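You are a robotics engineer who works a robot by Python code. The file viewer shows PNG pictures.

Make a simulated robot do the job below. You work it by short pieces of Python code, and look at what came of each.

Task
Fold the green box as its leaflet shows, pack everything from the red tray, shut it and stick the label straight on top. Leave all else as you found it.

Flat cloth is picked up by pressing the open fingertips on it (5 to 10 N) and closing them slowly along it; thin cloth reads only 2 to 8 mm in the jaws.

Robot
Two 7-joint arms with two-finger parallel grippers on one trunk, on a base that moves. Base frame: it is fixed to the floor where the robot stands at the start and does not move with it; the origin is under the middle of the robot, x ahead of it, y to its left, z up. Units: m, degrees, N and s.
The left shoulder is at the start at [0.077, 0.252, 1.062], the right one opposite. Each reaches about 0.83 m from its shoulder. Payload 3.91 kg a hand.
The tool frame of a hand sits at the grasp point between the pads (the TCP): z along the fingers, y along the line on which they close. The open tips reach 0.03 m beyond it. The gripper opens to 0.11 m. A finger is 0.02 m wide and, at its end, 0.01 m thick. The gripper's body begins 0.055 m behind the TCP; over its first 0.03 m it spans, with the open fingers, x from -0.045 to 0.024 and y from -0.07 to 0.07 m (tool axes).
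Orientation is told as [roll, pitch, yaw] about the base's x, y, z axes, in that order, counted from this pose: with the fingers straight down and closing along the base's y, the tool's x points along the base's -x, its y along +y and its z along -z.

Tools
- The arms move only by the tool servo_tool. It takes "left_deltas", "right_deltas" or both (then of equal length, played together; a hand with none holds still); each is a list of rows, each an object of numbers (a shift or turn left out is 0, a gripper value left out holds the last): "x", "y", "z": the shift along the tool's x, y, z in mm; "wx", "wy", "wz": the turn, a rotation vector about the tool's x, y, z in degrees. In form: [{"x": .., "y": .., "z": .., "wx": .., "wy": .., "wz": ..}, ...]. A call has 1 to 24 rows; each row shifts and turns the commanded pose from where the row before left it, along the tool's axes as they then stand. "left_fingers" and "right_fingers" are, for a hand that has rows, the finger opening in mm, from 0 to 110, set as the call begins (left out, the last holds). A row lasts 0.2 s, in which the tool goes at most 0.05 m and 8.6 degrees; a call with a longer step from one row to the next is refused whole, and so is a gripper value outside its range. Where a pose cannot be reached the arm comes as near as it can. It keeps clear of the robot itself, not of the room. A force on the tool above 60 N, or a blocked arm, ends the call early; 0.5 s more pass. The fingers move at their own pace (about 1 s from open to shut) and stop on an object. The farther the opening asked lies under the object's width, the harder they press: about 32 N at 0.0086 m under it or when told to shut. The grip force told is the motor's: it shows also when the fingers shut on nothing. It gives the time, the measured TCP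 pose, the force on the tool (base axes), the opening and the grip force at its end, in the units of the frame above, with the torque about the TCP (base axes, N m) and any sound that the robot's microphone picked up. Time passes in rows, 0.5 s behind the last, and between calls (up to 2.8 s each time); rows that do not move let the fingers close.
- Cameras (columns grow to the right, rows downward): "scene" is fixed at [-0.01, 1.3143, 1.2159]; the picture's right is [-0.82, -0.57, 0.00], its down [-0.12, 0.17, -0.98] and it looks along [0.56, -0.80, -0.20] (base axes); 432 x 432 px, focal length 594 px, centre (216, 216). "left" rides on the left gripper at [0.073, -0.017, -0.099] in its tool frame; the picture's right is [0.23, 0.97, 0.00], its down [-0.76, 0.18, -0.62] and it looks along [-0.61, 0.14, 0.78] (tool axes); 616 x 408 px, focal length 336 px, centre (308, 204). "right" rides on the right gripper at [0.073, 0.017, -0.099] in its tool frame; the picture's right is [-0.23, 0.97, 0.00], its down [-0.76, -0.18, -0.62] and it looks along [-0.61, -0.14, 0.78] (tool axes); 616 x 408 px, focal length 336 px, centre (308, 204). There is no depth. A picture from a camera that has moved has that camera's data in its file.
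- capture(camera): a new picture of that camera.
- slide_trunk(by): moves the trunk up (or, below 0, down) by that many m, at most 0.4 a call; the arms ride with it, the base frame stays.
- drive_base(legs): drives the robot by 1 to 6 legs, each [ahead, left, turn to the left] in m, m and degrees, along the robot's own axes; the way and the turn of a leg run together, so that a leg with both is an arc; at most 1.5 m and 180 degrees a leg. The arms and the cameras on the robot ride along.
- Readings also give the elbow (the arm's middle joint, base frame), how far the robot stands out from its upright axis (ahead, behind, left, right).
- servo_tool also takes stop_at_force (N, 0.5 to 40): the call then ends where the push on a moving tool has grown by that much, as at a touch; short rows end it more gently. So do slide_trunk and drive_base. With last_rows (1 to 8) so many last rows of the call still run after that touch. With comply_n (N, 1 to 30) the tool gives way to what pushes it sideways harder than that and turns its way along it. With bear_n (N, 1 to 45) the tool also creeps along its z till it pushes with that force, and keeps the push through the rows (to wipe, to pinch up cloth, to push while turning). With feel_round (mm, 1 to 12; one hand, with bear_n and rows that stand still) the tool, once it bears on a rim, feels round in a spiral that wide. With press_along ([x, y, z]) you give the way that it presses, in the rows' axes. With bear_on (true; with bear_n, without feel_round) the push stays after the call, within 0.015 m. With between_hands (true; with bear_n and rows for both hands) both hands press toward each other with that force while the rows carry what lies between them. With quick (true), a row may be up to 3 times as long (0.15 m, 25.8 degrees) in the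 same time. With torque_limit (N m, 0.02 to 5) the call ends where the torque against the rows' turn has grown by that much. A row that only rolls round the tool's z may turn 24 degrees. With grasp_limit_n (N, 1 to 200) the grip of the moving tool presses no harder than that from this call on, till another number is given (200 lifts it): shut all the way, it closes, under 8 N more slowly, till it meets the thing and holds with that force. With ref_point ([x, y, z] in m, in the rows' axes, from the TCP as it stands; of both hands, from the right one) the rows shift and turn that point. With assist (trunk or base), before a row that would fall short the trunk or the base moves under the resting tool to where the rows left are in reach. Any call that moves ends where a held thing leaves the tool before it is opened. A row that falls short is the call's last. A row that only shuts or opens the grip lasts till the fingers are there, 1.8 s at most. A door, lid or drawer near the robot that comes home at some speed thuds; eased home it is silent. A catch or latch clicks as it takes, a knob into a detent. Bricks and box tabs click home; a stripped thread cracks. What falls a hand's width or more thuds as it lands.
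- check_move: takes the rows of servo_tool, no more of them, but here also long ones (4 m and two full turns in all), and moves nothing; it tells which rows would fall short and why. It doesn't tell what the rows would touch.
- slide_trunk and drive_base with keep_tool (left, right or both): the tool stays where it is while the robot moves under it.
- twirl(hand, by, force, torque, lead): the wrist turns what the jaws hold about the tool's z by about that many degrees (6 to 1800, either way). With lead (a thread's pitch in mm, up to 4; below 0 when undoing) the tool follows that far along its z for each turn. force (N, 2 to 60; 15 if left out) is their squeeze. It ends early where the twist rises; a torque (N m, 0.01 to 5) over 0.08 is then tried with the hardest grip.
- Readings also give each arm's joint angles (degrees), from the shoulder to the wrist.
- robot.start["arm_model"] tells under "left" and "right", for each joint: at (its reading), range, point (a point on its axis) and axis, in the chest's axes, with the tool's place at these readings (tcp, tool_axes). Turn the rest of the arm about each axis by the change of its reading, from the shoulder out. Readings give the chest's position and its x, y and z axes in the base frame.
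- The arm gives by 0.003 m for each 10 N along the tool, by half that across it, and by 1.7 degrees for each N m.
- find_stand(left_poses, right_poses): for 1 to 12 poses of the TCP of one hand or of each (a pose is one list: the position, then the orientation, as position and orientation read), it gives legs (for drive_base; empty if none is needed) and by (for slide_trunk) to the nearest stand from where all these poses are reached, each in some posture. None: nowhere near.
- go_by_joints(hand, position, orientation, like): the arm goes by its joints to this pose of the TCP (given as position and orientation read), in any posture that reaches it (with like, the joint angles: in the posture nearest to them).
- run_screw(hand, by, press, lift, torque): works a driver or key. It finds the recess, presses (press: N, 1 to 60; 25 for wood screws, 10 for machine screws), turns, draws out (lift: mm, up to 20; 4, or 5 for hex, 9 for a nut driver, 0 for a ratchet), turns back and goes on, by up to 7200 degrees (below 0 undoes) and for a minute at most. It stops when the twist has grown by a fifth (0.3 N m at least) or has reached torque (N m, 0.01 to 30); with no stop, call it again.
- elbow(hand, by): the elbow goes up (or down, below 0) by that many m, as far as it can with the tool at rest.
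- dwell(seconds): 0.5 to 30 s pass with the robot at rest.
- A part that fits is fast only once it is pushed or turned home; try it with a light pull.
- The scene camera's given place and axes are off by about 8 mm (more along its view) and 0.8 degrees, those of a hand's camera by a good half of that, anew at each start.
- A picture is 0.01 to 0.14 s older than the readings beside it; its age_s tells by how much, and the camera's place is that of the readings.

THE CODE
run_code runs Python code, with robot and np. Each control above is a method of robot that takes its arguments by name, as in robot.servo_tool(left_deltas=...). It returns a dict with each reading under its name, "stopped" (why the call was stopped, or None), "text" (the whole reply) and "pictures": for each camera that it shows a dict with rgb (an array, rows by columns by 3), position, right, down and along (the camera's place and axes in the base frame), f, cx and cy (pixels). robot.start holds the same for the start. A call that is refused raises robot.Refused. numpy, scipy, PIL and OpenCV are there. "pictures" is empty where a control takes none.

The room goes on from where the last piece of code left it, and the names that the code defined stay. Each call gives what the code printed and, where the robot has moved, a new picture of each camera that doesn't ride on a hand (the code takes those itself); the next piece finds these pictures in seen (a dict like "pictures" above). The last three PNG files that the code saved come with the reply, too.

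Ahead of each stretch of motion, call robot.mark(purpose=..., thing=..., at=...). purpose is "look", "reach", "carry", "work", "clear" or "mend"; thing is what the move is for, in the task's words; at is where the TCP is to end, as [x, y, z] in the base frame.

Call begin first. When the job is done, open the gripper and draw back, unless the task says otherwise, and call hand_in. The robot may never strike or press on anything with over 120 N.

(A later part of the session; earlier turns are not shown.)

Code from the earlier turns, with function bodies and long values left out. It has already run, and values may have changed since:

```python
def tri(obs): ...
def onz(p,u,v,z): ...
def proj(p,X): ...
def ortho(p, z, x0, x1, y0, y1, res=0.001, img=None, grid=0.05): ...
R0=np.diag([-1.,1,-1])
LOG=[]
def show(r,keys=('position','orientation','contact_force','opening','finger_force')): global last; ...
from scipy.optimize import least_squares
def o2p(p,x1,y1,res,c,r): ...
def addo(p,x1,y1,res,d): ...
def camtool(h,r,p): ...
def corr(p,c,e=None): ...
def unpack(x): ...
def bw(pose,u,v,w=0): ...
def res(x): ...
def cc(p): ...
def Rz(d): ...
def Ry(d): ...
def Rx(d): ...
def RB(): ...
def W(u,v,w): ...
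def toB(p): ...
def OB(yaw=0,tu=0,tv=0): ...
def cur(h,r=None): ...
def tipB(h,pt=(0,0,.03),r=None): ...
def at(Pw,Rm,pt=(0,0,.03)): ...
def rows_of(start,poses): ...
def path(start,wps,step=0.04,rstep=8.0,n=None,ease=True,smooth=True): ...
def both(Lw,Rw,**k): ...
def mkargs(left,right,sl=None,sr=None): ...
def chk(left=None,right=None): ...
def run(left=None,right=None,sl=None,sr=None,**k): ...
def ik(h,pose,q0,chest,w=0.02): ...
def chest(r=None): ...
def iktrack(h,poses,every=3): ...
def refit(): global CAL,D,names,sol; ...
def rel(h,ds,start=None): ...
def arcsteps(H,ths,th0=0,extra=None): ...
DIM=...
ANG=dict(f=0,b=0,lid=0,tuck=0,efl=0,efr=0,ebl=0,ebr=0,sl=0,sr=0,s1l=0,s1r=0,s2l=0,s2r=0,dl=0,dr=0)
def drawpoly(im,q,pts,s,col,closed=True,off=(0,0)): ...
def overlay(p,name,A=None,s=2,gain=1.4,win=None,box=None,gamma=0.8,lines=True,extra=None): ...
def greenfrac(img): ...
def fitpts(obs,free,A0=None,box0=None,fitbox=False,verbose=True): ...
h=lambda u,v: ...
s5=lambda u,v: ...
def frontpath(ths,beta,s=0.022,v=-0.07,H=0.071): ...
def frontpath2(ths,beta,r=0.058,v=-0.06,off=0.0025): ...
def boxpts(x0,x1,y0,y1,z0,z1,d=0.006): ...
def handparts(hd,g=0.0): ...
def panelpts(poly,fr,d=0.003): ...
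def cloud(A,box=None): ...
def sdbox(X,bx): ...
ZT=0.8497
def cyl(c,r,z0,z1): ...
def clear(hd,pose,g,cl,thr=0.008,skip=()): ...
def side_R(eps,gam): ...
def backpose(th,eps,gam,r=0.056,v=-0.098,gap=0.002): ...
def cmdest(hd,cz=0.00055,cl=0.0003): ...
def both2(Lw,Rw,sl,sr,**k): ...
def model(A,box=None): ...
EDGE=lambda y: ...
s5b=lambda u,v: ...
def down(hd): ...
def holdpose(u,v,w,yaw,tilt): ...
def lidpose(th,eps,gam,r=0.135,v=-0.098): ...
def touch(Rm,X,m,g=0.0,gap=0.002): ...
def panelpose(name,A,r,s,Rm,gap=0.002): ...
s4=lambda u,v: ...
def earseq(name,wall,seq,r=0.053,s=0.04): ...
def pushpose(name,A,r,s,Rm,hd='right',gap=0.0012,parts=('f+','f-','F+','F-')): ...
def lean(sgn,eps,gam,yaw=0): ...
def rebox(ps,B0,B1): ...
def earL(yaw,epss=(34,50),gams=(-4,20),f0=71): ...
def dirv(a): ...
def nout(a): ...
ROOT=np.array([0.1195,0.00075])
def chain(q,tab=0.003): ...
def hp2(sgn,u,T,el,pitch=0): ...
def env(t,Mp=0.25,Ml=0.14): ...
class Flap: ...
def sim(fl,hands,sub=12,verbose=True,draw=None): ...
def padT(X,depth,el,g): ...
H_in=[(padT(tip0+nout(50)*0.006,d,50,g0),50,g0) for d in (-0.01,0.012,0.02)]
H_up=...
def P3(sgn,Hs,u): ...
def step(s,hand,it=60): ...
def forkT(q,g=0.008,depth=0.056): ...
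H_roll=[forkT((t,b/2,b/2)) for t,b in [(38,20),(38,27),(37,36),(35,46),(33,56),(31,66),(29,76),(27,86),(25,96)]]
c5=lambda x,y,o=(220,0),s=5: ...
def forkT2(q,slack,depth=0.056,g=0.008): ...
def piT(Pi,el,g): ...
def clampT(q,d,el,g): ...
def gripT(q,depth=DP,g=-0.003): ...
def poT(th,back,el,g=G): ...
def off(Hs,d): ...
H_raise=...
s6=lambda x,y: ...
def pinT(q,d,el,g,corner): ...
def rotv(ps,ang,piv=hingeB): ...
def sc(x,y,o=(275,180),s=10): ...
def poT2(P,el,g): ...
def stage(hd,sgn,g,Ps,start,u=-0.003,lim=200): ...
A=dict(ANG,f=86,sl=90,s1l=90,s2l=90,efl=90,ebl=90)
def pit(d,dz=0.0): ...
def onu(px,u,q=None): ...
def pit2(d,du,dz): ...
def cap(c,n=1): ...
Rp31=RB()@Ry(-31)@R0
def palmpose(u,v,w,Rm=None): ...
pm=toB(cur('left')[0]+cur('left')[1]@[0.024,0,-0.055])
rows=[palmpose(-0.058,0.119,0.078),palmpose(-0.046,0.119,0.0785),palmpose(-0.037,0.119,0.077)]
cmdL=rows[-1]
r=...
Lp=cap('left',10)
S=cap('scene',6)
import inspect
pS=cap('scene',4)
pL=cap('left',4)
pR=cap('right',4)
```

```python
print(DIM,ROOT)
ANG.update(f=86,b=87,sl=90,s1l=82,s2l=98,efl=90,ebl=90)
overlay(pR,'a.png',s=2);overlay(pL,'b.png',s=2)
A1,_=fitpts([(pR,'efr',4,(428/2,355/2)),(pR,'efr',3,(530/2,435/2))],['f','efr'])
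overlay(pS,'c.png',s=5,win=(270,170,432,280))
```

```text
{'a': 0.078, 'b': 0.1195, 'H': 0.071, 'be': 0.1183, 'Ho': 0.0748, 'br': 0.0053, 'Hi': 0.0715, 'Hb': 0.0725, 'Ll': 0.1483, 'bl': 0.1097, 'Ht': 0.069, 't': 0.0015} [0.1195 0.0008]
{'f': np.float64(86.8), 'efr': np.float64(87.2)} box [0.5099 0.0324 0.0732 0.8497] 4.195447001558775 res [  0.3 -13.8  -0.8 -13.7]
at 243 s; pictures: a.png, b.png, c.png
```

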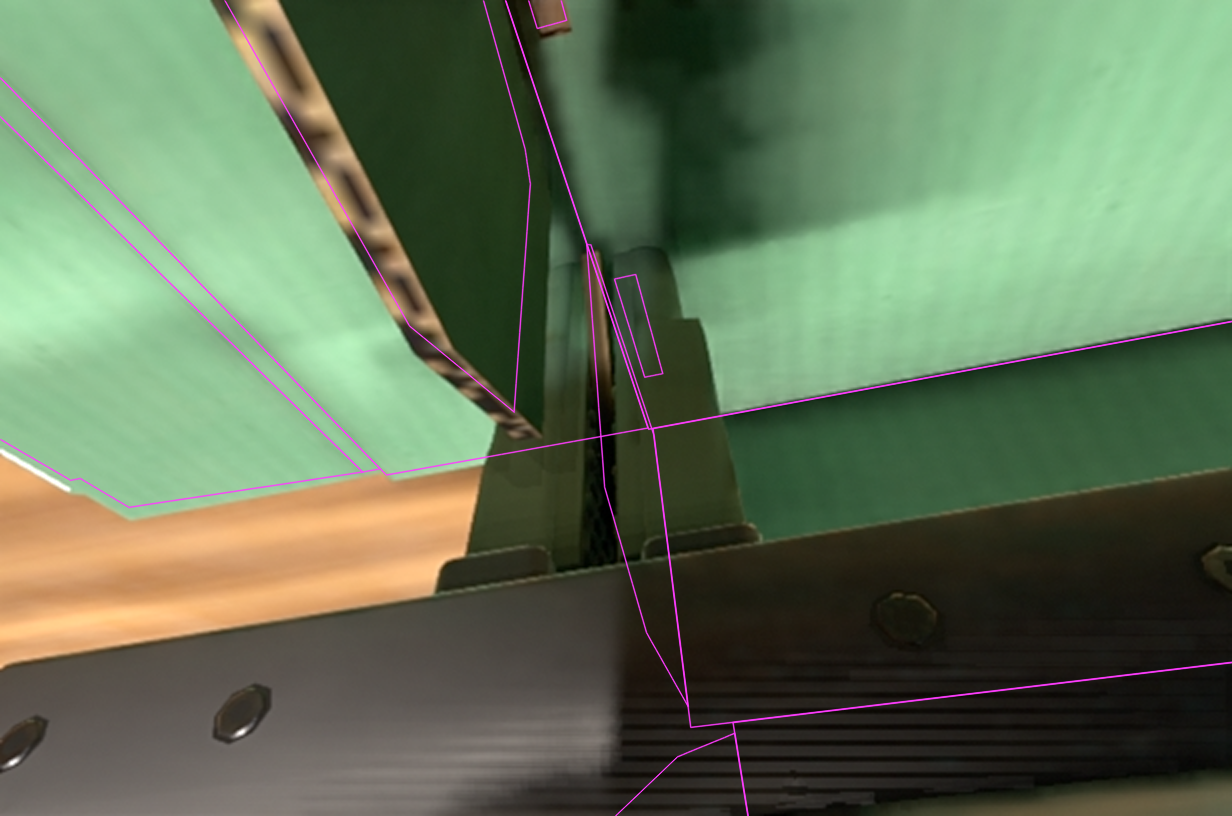

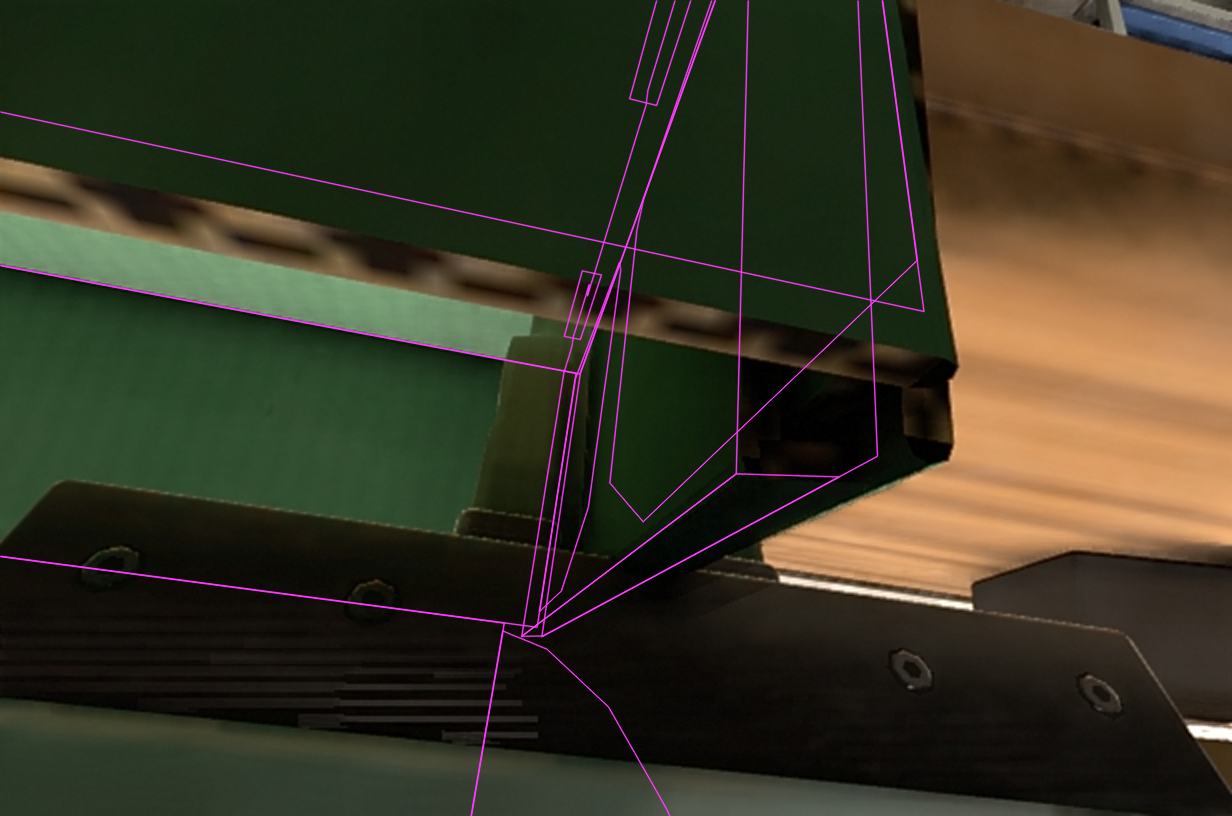

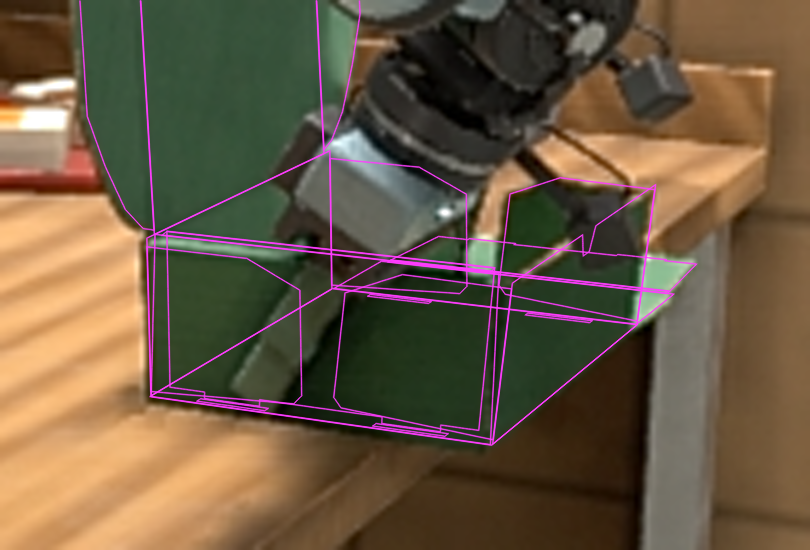

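```python
ANG.update(f=87,b=87,efr=87,ebr=88,sr=0)
UR=-0.048
pR0,RR0=cur('right');pR0=pR0+[0,0,0.0]
app=[(pR0+[0,0,0.045],RR0),at(W(0.015,-0.125,0.088),lean(-1,84,0,0)@Ry(0)),hp2(-1,-0.02,(0.19,0.088),68),hp2(-1,-0.044,(0.262,0.055),53),hp2(-1,UR,(0.273,0.028),50)]
go=path((pR0,RR0),app+P3(-1,H_in[:1],UR),step=0.035)
rest=P3(-1,H_in[1:]+H_up,UR)
cl=cloud(ANG)
for i,ps in enumerate(go+rest[:2]): print(i,np.round(toB(ps[0]+ps[1]@[0,0,.03]),3),clear('right',ps,0.045,cl,thr=0.007))
iktrack('right',go+rest+P3(-1,H_roll+H_raise,UR),every=3)
r=robot.check_move(right_deltas=rows_of((pR0,RR0),go+rest));print(r['text'])
```

```text
0 [ 0.027 -0.116  0.024] []
1 [ 0.027 -0.115  0.054] []
2 [ 0.022 -0.118  0.077] []
3 [ 0.015 -0.125  0.088] []
4 [ 0.003 -0.145  0.088] []
5 [-0.014 -0.177  0.088] []
6 [-0.026 -0.205  0.086] []
7 [-0.035 -0.235  0.075] []
8 [-0.043 -0.258  0.059] []
9 [-0.048 -0.273  0.033] []
10 [-0.048 -0.268  0.019] []
11 [-0.048 -0.254  0.002] ['f-/s2r 6']
12 [-0.048 -0.249 -0.004] ['f-/s2r 6']
0 [ 107.   37.  -99.  118. -114.   79. -100.] 0.0 0.0 [ 0.42 -0.38  1.14]
3 [ 111.   41.  -90.  112.  -89.   83. -113.] 0.0 0.0 [ 0.41 -0.4   1.16]
6 [ 104.   66.  -86.  119.  -78.   70. -135.] 0.0 0.0 [ 0.3  -0.49  1.15]
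9 [  92.   78.  -87.  110.  -61.   60. -167.] 0.0 0.0 [ 0.23 -0.52  1.14]
12 [  88.   74.  -89.  109.  -63.   54. -167.] 0.0 0.0 [ 0.24 -0.51  1.12]
15 [  95.   74.  -87.  117.  -66.   58. -155.] 0.0 0.0 [ 0.25 -0.51  1.14]
18 [ 102.   67.  -88.  123.  -81.   66. -132.] 0.0 0.0 [ 0.29 -0.5   1.14]
21 [ 109.   54.  -93.  126.  -94.   84. -112.] 0.0 0.0 [ 0.35 -0.45  1.16]
24 [ 113.   37. -101.  123.  -99.  102.  -98.] 0.0 0.0 [ 0.42 -0.38  1.17]
27 [ 112.   28. -105.  119.  -99.  109.  -93.] 0.0 0.0 [ 0.44 -0.33  1.16]
30 [ 114.   30. -100.  120.  -95.  107.  -94.] 0.0 0.0 [ 0.44 -0.34  1.17]
33 [116.  25. -97. 118. -91. 108. -91.] 0.0 0.0 [ 0.45 -0.32  1.18]
35 [115.  23. -97. 117. -91. 108. -90.] 0.0 0.0 [ 0.45 -0.3   1.18]
every row is in reach
at 243 s; pictures: scene
```

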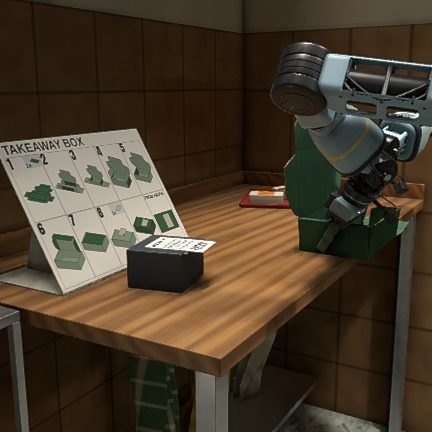

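```python
robot.mark(purpose='clear',thing='back-right ear of the green box',at=[float(x) for x in app[0][0]])
r=run(None,rel('right',[[0,0,6],[0,0,6]]))
s0=cmdest('right')
print('cmd offset',s0[0]-cur('right')[0])
```

```text
t 243.8 stopped None
  left [0.5108, 0.1518, 0.8881] [-0.4, -29.5, 4.1] [-3.5, 3.0, 34.0] 0.0092 12.1 q [125.7, 21.0, -126.9, 126.6, -129.9, 70.0, -57.4] elb [0.4545, 0.4015, 1.2246]
  right [0.536, -0.0828, 0.8851] [-0.2, -13.8, 3.8] [0.3, 2.1, -0.3] 0.0031 10.6 q [105.5, 37.4, -100.0, 117.2, -116.1, 77.3, -99.9] elb [0.4183, -0.3793, 1.1275]
   ["right joints allow a turn about the tool's z of: [300.0, -80.0]", 'stops so far: 1, the hardest at 104 N']
   right err mm [ -2.2  -1.4 -11.8] deg [-0.   0.2 -0.2] tipB [ 0.0248 -0.117   0.0063] F_B [ 0.5  2.1 -0.3]
cmd offset [-0.0001 -0.0006  0.0002]
at 244 s; pictures: scene
```

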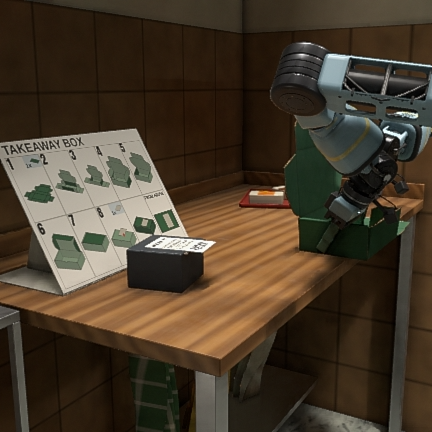

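```python
s0=cur('right')
app[0]=(s0[0]+[0,0,0.045],s0[1])
go=[s0]+path(s0,app,step=0.035)
robot.mark(purpose='reach',thing='right side flap of the green box',at=[float(x) for x in P3(-1,H_in,UR)[-1][0]])
r=run(None,go,right_fingers=45,grasp_limit_n=200)
pR=cap('right',4);pL=cap('left',4);pS=cap('scene',4)
edge=np.array([[EDGE(y),y,ZT] for y in (-0.4,-0.3,-0.2,-0.1)])
overlay(pR,'a.png',s=2,extra=[edge]);overlay(pL,'b.png',s=2,lines=False)
```

```text
t 246.9 stopped None
  left [0.5107, 0.1515, 0.8877] [-0.3, -29.0, 4.0] [-1.8, 3.6, 35.7] 0.0092 12.5 q [125.3, 20.9, -127.0, 126.2, -129.6, 69.6, -57.7] elb [0.46, 0.4007, 1.2258]
  right [0.4849, -0.2656, 0.9014] [39.8, 0.2, 4.4] [-0.6, 0.4, 1.3] 0.0449 0.1 q [89.5, 77.4, -85.4, 108.4, -60.1, 60.7, -168.6] elb [0.2321, -0.514, 1.1365]
   ["right joints allow a turn about the tool's z of: [340.0, 0.0]", 'stops so far: 1, the hardest at 104 N']
   right err mm [ 1.3 -3.1  0.7] deg [-0.2  0.2  0.2] tipB [-0.0469 -0.2762  0.0287] F_B [-0.6  0.4  1.3]
at 247 s; pictures: scene, a.png, b.png
```

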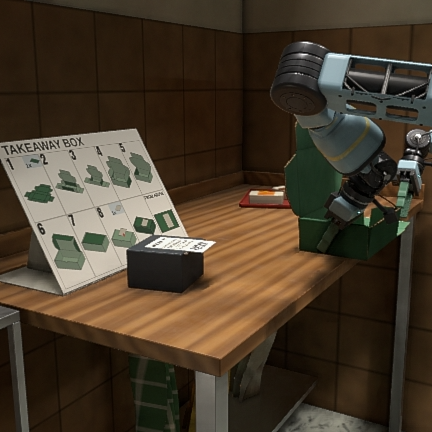

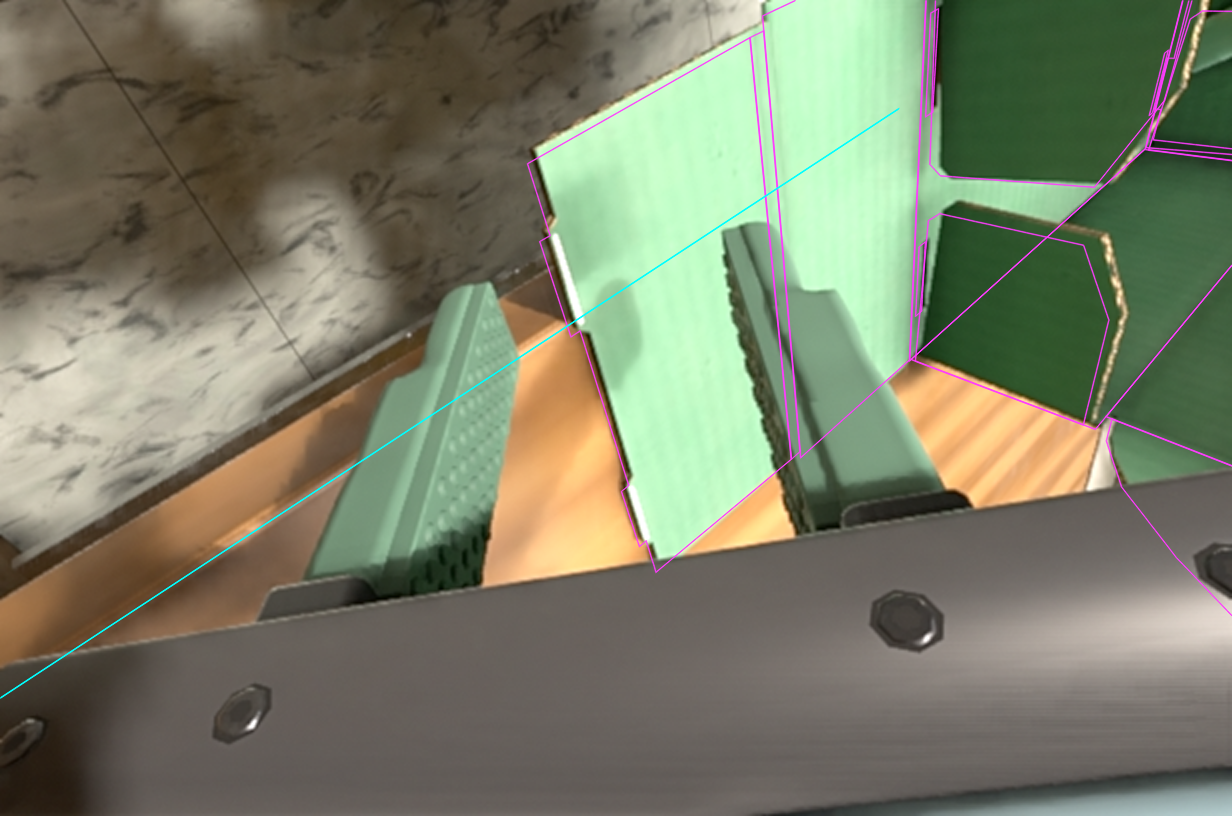

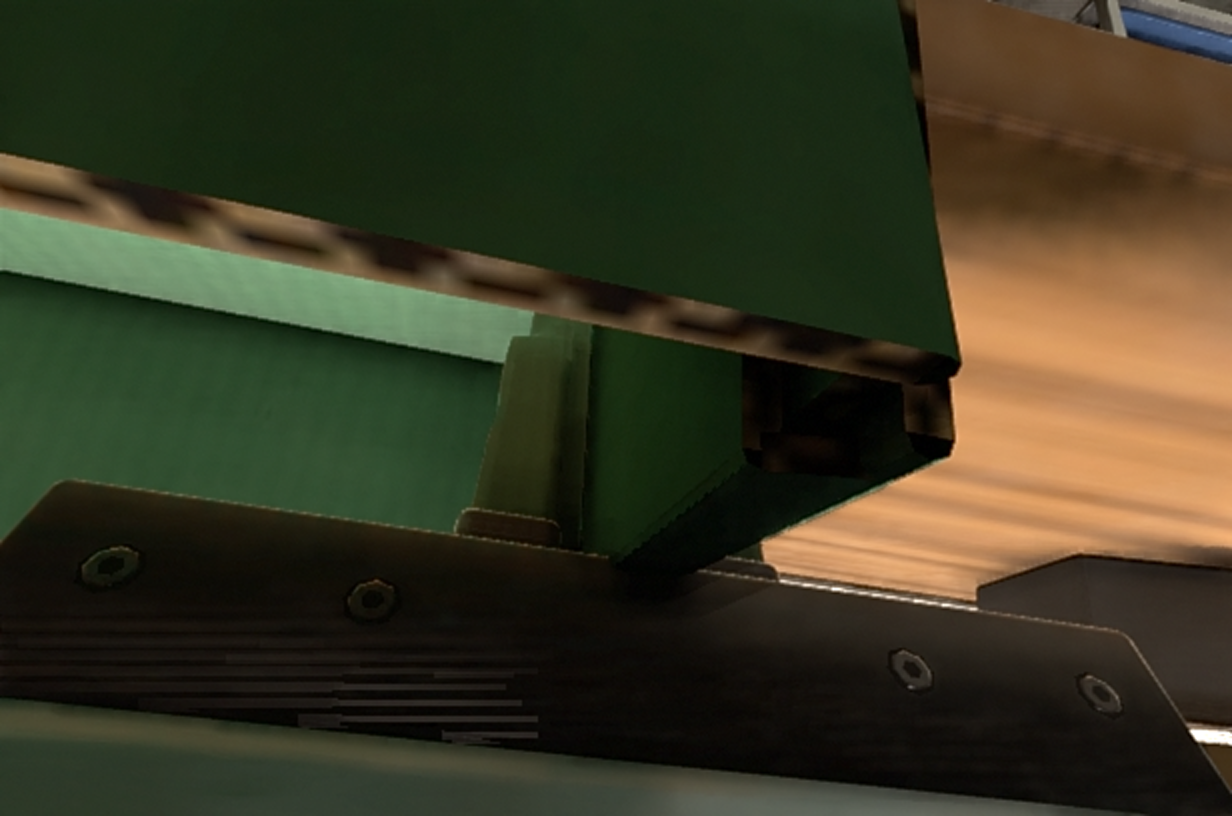

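```python
h=lambda x,y:np.array([(x+.5)/2-.5,(y+.5)/2-.5])
obs=[(pR,'ebr',2,h(960,203)),(pR,'ebr',3,h(1107,234)),(pR,'ebr',4,h(1121,312)),(pR,'ebr',5,h(1096,420)),
     (pR,'efr',2,h(945,177)),(pR,'efr',3,h(1105,185)),(pR,'efr',4,h(1188,80)),
     (pR,'s2r',10,h(533,149)),(pR,'s2r',1,h(655,558)),(pR,'sr',0,h(912,358)),(pR,'sr',2,h(765,6))]
A1,B1=fitpts(obs,['f','b','efr','ebr','tilt','sr'],fitbox=True)
overlay(pR,'a.png',A=A1,box=B1,s=4,win=(308,0,616,260))
overlay(pR,'b.png',A=A1,box=B1,s=4,win=(308,0,616,260),lines=False,gain=1.6,gamma=0.6)
```

```text
{'f': np.float64(83.2), 'b': np.float64(85.9), 'efr': np.float64(79.0), 'ebr': np.float64(93.4), 'tilt': np.float64(0.2), 'sr': np.float64(-1.6)} box [0.5101 0.0363 0.0667 0.8497] 3.824409468413606 res [ 0.  -0.3 -1.5 -0.   1.2 -0.2 -3.7  1.1 -0.1  0.5  0.7 -3.  -4.2  0.2 -0.7 -0.4  0.3 -0.   1.7 -1.   1.2  1. ]
at 247 s; pictures: a.png, b.png
```

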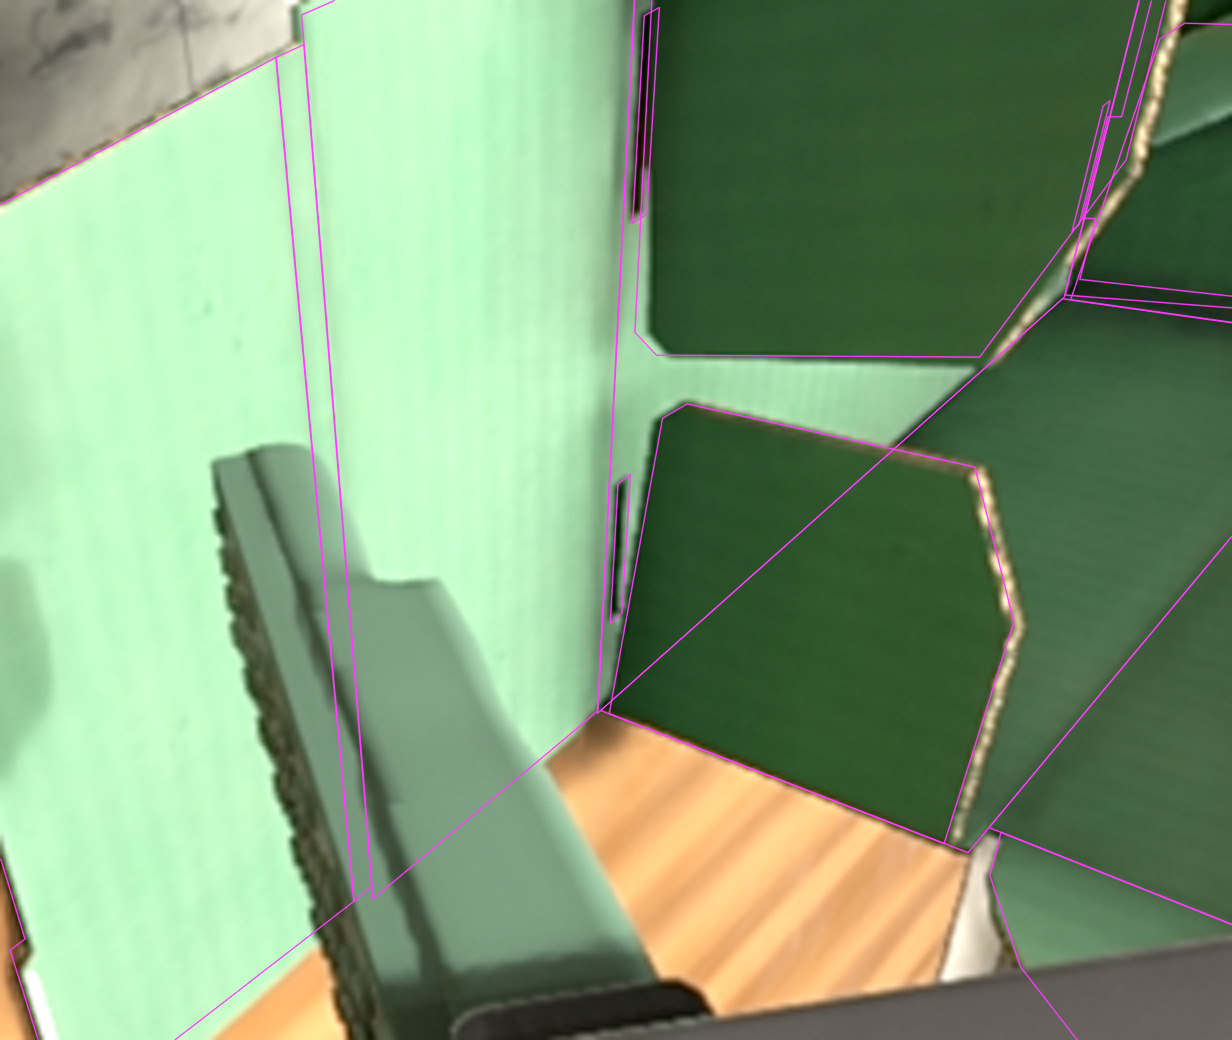

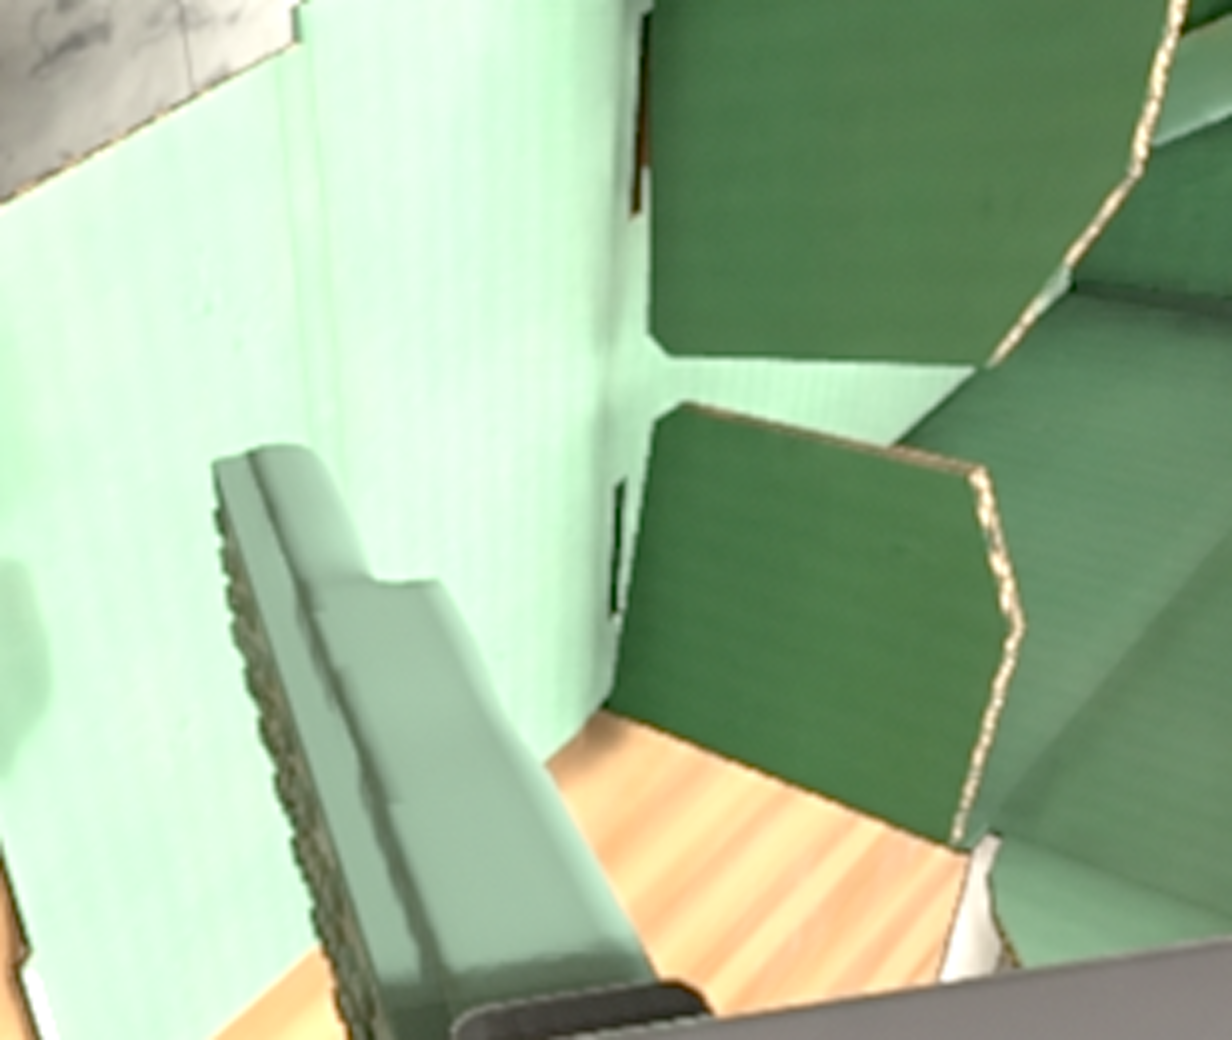

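```python
pRold=[p for p in LOG if p['cam']=='right'][-2]
for a,b in [(h(428,355),h(1188,80)),(h(530,435),h(1105,185))]:
    X,res=tri([(cc(pRold),*a),(cc(pR),*b)]);print(np.round(toB(X),4),res)
M,F=model(dict(ANG,f=86,efr=88));print(np.round([toB(x) for x in M['efr']],4))
M,F=model(dict(ANG,f=90,efr=90));print(np.round([toB(x) for x in M['efr']],4))
# flat corners on the plane of the card's top
for nm,px_ in [('s2 front corner',h(533,149)),('s2 back corner',h(655,558)),('outer wall front corner',h(765,6)),('root back',h(912,358))]:
    print(nm,np.round(toB(onz(cc(pR),*px_,ZT+0.003)),4))
```

```text
[-0.0382 -0.1189  0.0741] [0.0015 0.0015]
[-0.0103 -0.1217  0.0615] [0.0009 0.0009]
[[-0.0781 -0.1183  0.0035]
 [-0.0108 -0.1207  0.0082]
 [-0.0074 -0.1208  0.0124]
 [-0.0107 -0.1208  0.0596]
 [-0.0357 -0.1199  0.0706]
 [-0.0828 -0.1183  0.0698]]
[[-0.078  -0.1183  0.0035]
 [-0.0105 -0.1183  0.0035]
 [-0.0068 -0.1183  0.0075]
 [-0.0068 -0.1183  0.0548]
 [-0.031  -0.1183  0.0675]
 [-0.078  -0.1183  0.07  ]]
s2 front corner [-0.0734 -0.2697  0.003 ]
s2 back corner [ 0.0617 -0.2708  0.003 ]
outer wall front corner [-0.0798 -0.195   0.003 ]
root back [ 0.0748 -0.1207  0.003 ]
at 247 s; pictures: none, as the robot has not moved
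```

```python
ANG.update(f=85,b=86,efr=87,ebr=93)
rows=P3(-1,H_in+H_up,UR)
robot.mark(purpose='work',thing='right side flap of the green box: lift it',at=[float(x) for x in rows[-1][0]])
r=run(None,rows);cmdR=rows[-1]
pR=cap('right',4)
fl=Flap();sim(fl,H_in+H_up,verbose=False);print(fl.q)
A=dict(ANG,sr=fl.q[0],s1r=fl.q[1],s2r=fl.q[2])
overlay(pR,'a.png',A=A,s=2)
```

```text
t 248.9 stopped None
  left [0.5118, 0.1519, 0.8871] [-0.2, -28.9, 4.0] [-1.0, 3.3, 37.5] 0.0092 12.3 q [125.3, 20.9, -127.0, 126.2, -129.5, 69.6, -57.8] elb [0.46, 0.4007, 1.2258]
  right [0.4753, -0.1761, 0.9406] [36.0, 0.0, 4.0] [-0.8, -2.6, 0.6] 0.0449 1.3 q [96.8, 70.9, -86.0, 121.2, -72.1, 58.7, -143.1] elb [0.2679, -0.5055, 1.1357]
   ["right joints allow a turn about the tool's z of: [320.0, -30.0]", 'stops so far: 1, the hardest at 104 N']
   right err mm [-1.8  0.8 -1.6] deg [ 0.   0.  -0.2] tipB [-0.0497 -0.1878  0.0666] F_B [-1.  -2.5  0.6]
[ 0.     -0.0534 -0.0533]
at 249 s; pictures: scene, a.png
```

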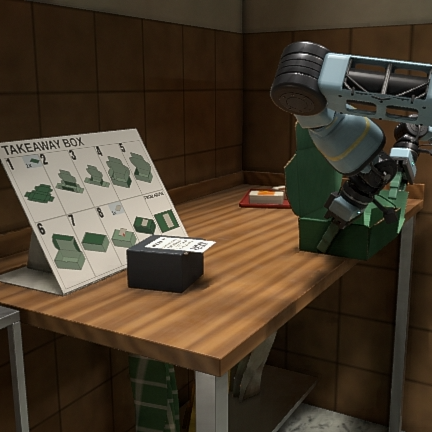

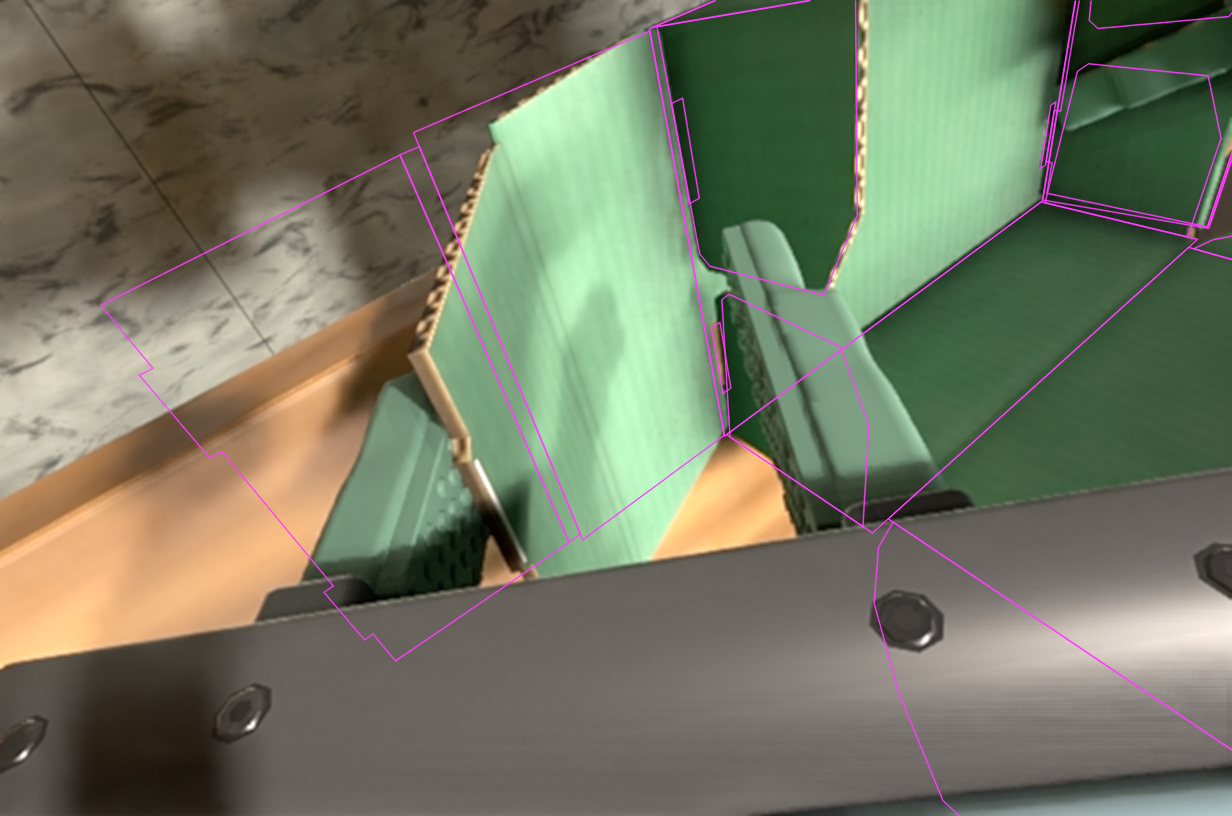

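```python
obs=[(pR,'sr',2,h(491,126)),(pR,'s2r',11,h(490,150)),(pR,'s2r',10,h(418,355)),(pR,'s2r',9,h(460,440))]
A1,_=fitpts(obs,['sr','s1r','s2r'],A0=dict(ANG,sr=30,s1r=15,s2r=15))
overlay(pR,'a.png',A=A1,s=2)
for mup in (1.5,0.8):
    fl=Flap();fl.mup=mup;sim(fl,H_in+H_up,verbose=True)
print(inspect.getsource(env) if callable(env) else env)
```

```text
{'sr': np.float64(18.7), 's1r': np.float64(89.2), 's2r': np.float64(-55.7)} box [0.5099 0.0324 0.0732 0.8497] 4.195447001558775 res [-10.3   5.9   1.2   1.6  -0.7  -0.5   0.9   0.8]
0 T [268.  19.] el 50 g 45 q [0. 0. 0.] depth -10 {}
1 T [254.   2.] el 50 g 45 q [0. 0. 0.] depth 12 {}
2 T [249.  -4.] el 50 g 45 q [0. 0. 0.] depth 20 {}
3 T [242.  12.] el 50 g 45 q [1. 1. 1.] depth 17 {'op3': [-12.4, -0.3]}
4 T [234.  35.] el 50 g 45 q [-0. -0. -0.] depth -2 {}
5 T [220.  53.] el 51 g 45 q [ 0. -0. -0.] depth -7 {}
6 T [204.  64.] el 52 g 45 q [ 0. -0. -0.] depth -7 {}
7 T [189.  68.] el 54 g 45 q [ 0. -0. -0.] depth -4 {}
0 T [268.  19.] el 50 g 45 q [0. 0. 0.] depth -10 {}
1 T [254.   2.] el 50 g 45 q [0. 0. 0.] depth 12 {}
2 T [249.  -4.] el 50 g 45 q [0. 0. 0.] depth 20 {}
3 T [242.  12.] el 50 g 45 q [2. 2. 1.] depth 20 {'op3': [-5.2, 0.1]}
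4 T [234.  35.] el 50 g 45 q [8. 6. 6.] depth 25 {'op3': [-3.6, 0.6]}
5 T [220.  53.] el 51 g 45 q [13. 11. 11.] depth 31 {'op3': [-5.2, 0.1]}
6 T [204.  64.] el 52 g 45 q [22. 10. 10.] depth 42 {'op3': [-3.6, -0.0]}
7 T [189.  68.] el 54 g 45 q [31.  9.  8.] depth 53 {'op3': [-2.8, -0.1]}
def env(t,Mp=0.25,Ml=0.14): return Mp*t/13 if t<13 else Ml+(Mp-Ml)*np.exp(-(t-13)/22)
at 249 s; pictures: a.png
```

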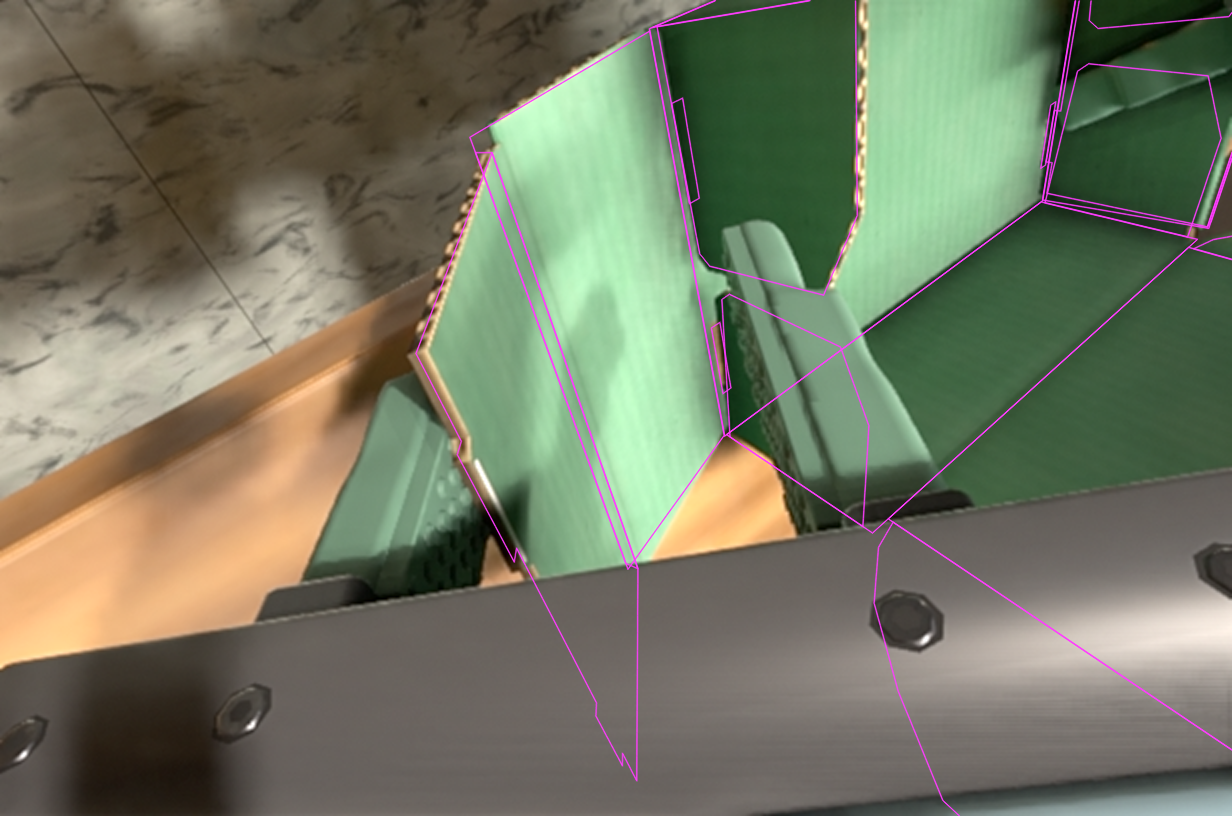

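```python
def fitflap(obs,A0,nm='r'):
    def f(x):
        A=dict(A0);A.update({'s'+nm:x[0],'s1'+nm:x[1]/2,'s2'+nm:x[1]/2});M,F=model(A)
        return np.concatenate([proj(cc(p),M[k][i])-uv for p,k,i,uv in obs])
    s=least_squares(f,[A0['s'+nm],A0['s1'+nm]+A0['s2'+nm]],loss='soft_l1');print(np.round(s.x,1),np.round(f(s.x),1))
    A=dict(A0);A.update({'s'+nm:s.x[0],'s1'+nm:s.x[1]/2,'s2'+nm:s.x[1]/2});return A
A1=fitflap(obs,dict(ANG,sr=30,s1r=15,s2r=15))
for mup in (0.8,1.2):
    q0=(A1['sr'],A1['s1r'],A1['s2r'])
    fl=Flap(q0,q0);fl.mup=mup;fl.hand=(np.array([0.1878,0.0666]),54,0.045)
    sim(fl,H_roll+H_raise,draw='a.png')
```

```text
[23.4 30.4] [-0.3  5.4 -1.8  6.1 -0.5 10.   2.1 12.1]
0 T [195.  65.] el 65 g 8 q [37. 11. 10.] depth 55 {'op3': [-2.7, -0.6]}
1 T [192.  66.] el 72 g 8 q [39. 12. 12.] depth 57 {'op3': [-3.3, 0.5], 'i12': [1.6, -1.3]}
2 T [191.  67.] el 80 g 8 q [39. 16. 15.] depth 57 {'op3': [-4.6, -0.4], 'i12': [2.7, -2.0]}
3 T [190.  66.] el 88 g 8 q [37. 26. 15.] depth 58 {'op3': [-3.9, -0.1], 'i12': [3.4, -0.9]}
4 T [188.  64.] el 96 g 8 q [34. 39. 13.] depth 58 {'op3': [-3.4, -0.3], 'i12': [3.4, -0.2]}
5 T [187.  63.] el 104 g 8 q [32. 50. 12.] depth 58 {'op3': [-3.2, -0.8], 'i12': [3.4, 0.3]}
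6 T [185.  61.] el 112 g 8 q [30. 61. 12.] depth 58 {'op3': [-3.0, -1.2], 'i12': [3.6, 0.7]}
7 T [184.  58.] el 120 g 8 q [28. 71. 12.] depth 58 {'op3': [-2.8, -1.7], 'i12': [3.8, 1.2]}
8 T [182.  55.] el 128 g 8 q [26. 81. 11.] depth 58 {'op3': [-2.5, -2.3], 'i12': [4.0, 1.7]}
9 T [177.  52.] el 122 g -3 q [26. 84. 11.] depth 59 {'op3': [-5.7, -3.7], 'o02': [-4.4, -2.9], 'ip3': [3.9, 2.2], 'i12': [5.1, 3.1]}
10 T [176.  57.] el 120 g -3 q [29. 80.  9.] depth 59 {'op3': [-5.9, -3.3], 'o02': [-3.7, -2.0], 'ip3': [3.8, 2.3], 'i12': [6.1, 3.5]}
11 T [170.  67.] el 118 g -3 q [38. 70.  8.] depth 59 {'op3': [-6.5, -2.5], 'o02': [-2.5, -0.9], 'ip3': [3.5, 2.5], 'i12': [7.3, 4.8]}
12 T [162.  78.] el 116 g -3 q [49. 58.  6.] depth 58 {'op3': [-7.3, -1.4], 'o02': [-0.8, -0.1], 'ip3': [3.2, 2.8], 'i12': [8.5, 6.7]}
13 T [151.  88.] el 115 g -3 q [60. 47.  5.] depth 57 {'op3': [-7.8, -0.1], 'ip3': [2.9, 3.4], 'i12': [8.8, 9.1]}
14 T [140.  94.] el 114 g -3 q [69. 39.  3.] depth 56 {'op3': [-8.1, 1.0], 'o02': [-0.1, 0.0], 'ip3': [2.8, 4.1], 'i12': [8.0, 10.3]}
15 T [127.  98.] el 114 g -3 q [78. 33.  1.] depth 55 {'op3': [-7.3, 0.8], 'o02': [-2.5, 0.4], 'ip3': [3.3, 4.6], 'i12': [6.4, 8.3]}
16 T [118.  99.] el 114 g -3 q [83. 31. -0.] depth 53 {'op3': [-6.0, -0.2], 'o02': [-5.3, -0.2], 'ip3': [4.3, 4.4], 'i12': [4.8, 4.9]}
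17 T [113. 100.] el 114 g -3 q [86. 30. -1.] depth 53 {'op3': [-4.9, -1.0], 'o02': [-6.9, -1.6], 'ip3': [5.3, 3.8], 'i12': [3.5, 2.6]}
0 T [195.  65.] el 65 g 8 q [35. 13. 12.] depth 54 {'op3': [-3.9, -1.8]}
1 T [192.  66.] el 72 g 8 q [39. 12. 12.] depth 56 {'op3': [-3.7, -0.5], 'i12': [0.9, -1.2]}
2 T [191.  67.] el 80 g 8 q [39. 16. 15.] depth 57 {'op3': [-4.7, -0.8], 'i12': [2.3, -1.9]}
3 T [190.  66.] el 88 g 8 q [37. 27. 15.] depth 58 {'op3': [-3.8, -0.3], 'i12': [3.0, -0.9]}
4 T [188.  64.] el 96 g 8 q [34. 39. 13.] depth 58 {'op3': [-3.4, -0.4], 'i12': [3.2, -0.2]}
5 T [187.  63.] el 104 g 8 q [32. 50. 12.] depth 58 {'op3': [-3.2, -0.8], 'i12': [3.3, 0.3]}
6 T [185.  61.] el 112 g 8 q [30. 61. 12.] depth 58 {'op3': [-3.0, -1.2], 'i12': [3.5, 0.7]}
7 T [184.  58.] el 120 g 8 q [28. 71. 11.] depth 58 {'op3': [-2.8, -1.7], 'i12': [3.7, 1.2]}
8 T [182.  55.] el 128 g 8 q [25. 81. 11.] depth 58 {'op3': [-2.5, -2.3], 'i12': [4.0, 1.7]}
9 T [177.  52.] el 122 g -3 q [26. 84. 11.] depth 58 {'op3': [-5.7, -3.7], 'o02': [-4.3, -3.0], 'ip3': [3.9, 2.2], 'i12': [5.1, 3.2]}
10 T [176.  57.] el 120 g -3 q [29. 81.  9.] depth 58 {'op3': [-5.9, -3.3], 'o02': [-3.7, -2.0], 'ip3': [3.8, 2.3], 'i12': [6.1, 3.5]}
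11 T [170.  67.] el 118 g -3 q [38. 70.  8.] depth 58 {'op3': [-6.5, -2.5], 'o02': [-2.5, -0.9], 'ip3': [3.6, 2.5], 'i12': [7.2, 4.7]}
12 T [162.  78.] el 116 g -3 q [49. 58.  6.] depth 58 {'op3': [-7.2, -1.4], 'o02': [-0.9, -0.1], 'ip3': [3.2, 2.8], 'i12': [8.5, 6.6]}
13 T [151.  88.] el 115 g -3 q [60. 47.  5.] depth 58 {'op3': [-7.9, -0.1], 'ip3': [2.9, 3.4], 'i12': [9.1, 9.4]}
14 T [140.  94.] el 114 g -3 q [70. 37.  3.] depth 57 {'op3': [-8.4, 1.4], 'ip3': [2.7, 4.2], 'i12': [8.9, 12.3]}
15 T [127.  98.] el 114 g -3 q [79. 30.  2.] depth 55 {'op3': [-8.7, 2.7], 'ip3': [2.5, 5.4], 'i12': [7.0, 13.4]}
16 T [118.  99.] el 114 g -3 q [84. 28.  0.] depth 54 {'op3': [-7.3, 1.4], 'o02': [-3.3, 0.7], 'ip3': [3.3, 5.4], 'i12': [5.6, 8.6]}
17 T [113. 100.] el 114 g -3 q [87. 28. -1.] depth 53 {'op3': [-5.8, -0.1], 'o02': [-5.8, -0.1], 'ip3': [4.3, 4.7], 'i12': [4.4, 4.7]}
at 249 s; pictures: a.png
```

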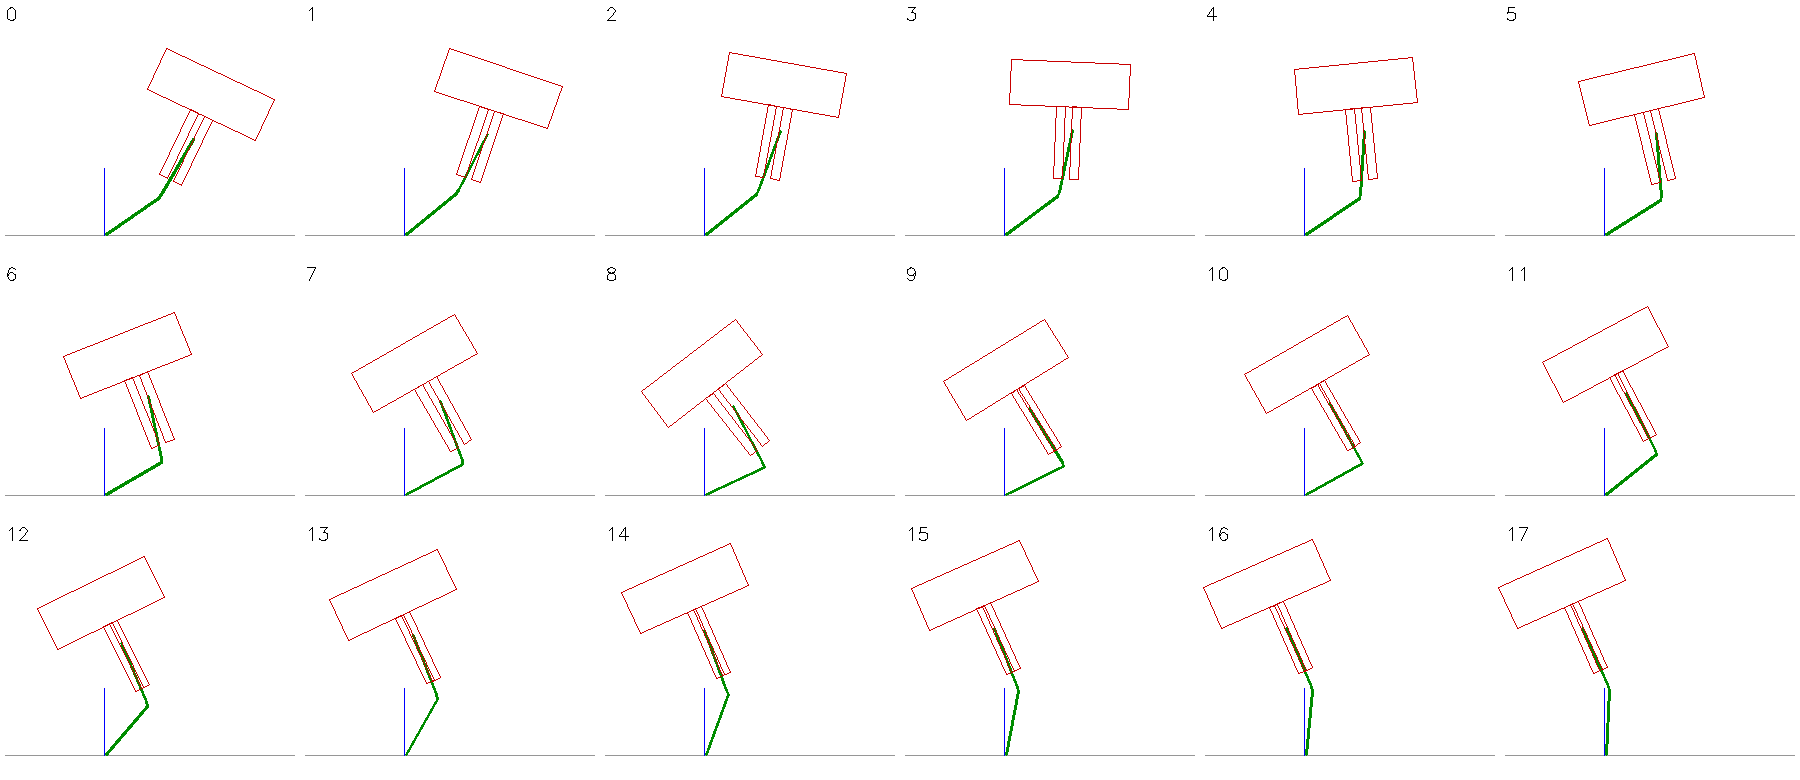

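```python
rows=path(cmdest('right'),P3(-1,H_roll[:1],UR),n=2,ease=False)+P3(-1,H_roll[1:]+H_raise[:1],UR)
robot.mark(purpose='work',thing='right side flap of the green box: roll the inner wall',at=[float(x) for x in rows[-1][0]])
r=run(None,rows,sr=cmdest('right'),right_fingers=8);cmdR=rows[-1]
pR=cap('right',4);pS=cap('scene',4)
A=dict(ANG,sr=28,s1r=45,s2r=45)
overlay(pR,'a.png',A=A,s=2);overlay(pS,'b.png',A=A,s=5,win=(270,130,432,280))
```

```text
t 251.9 stopped stopped in row 11 (right hand): the held thing left the tool; the commanded pose is now the measured one
  left [0.5119, 0.1517, 0.8871] [-0.2, -28.8, 3.9] [-2.7, 3.1, 39.9] 0.0092 12.7 q [125.4, 20.9, -126.9, 126.1, -129.3, 69.5, -58.0] elb [0.46, 0.4007, 1.2258]
  right [0.4733, -0.1311, 0.93] [-31.5, -0.2, 4.3] [0.0, -0.2, 0.9] 0.0085 1.3 q [121.3, 25.5, -114.3, 119.0, -94.7, 99.8, -91.8] elb [0.4506, -0.3181, 1.2052]
   ["right joints allow a turn about the tool's z of: [260.0, -80.0]", 'stops so far: 1, the hardest at 104 N', 'stopped in row 11 (right hand): the held thing left the tool; the commanded pose is now the measured one']
   right err mm [-0.5  0.9  2.5] deg [ 0.  -0.2  0.1] tipB [-0.0483 -0.1761  0.0547] F_B [-0.  -0.2  0.9]
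at 252 s; pictures: scene, a.png, b.png
```

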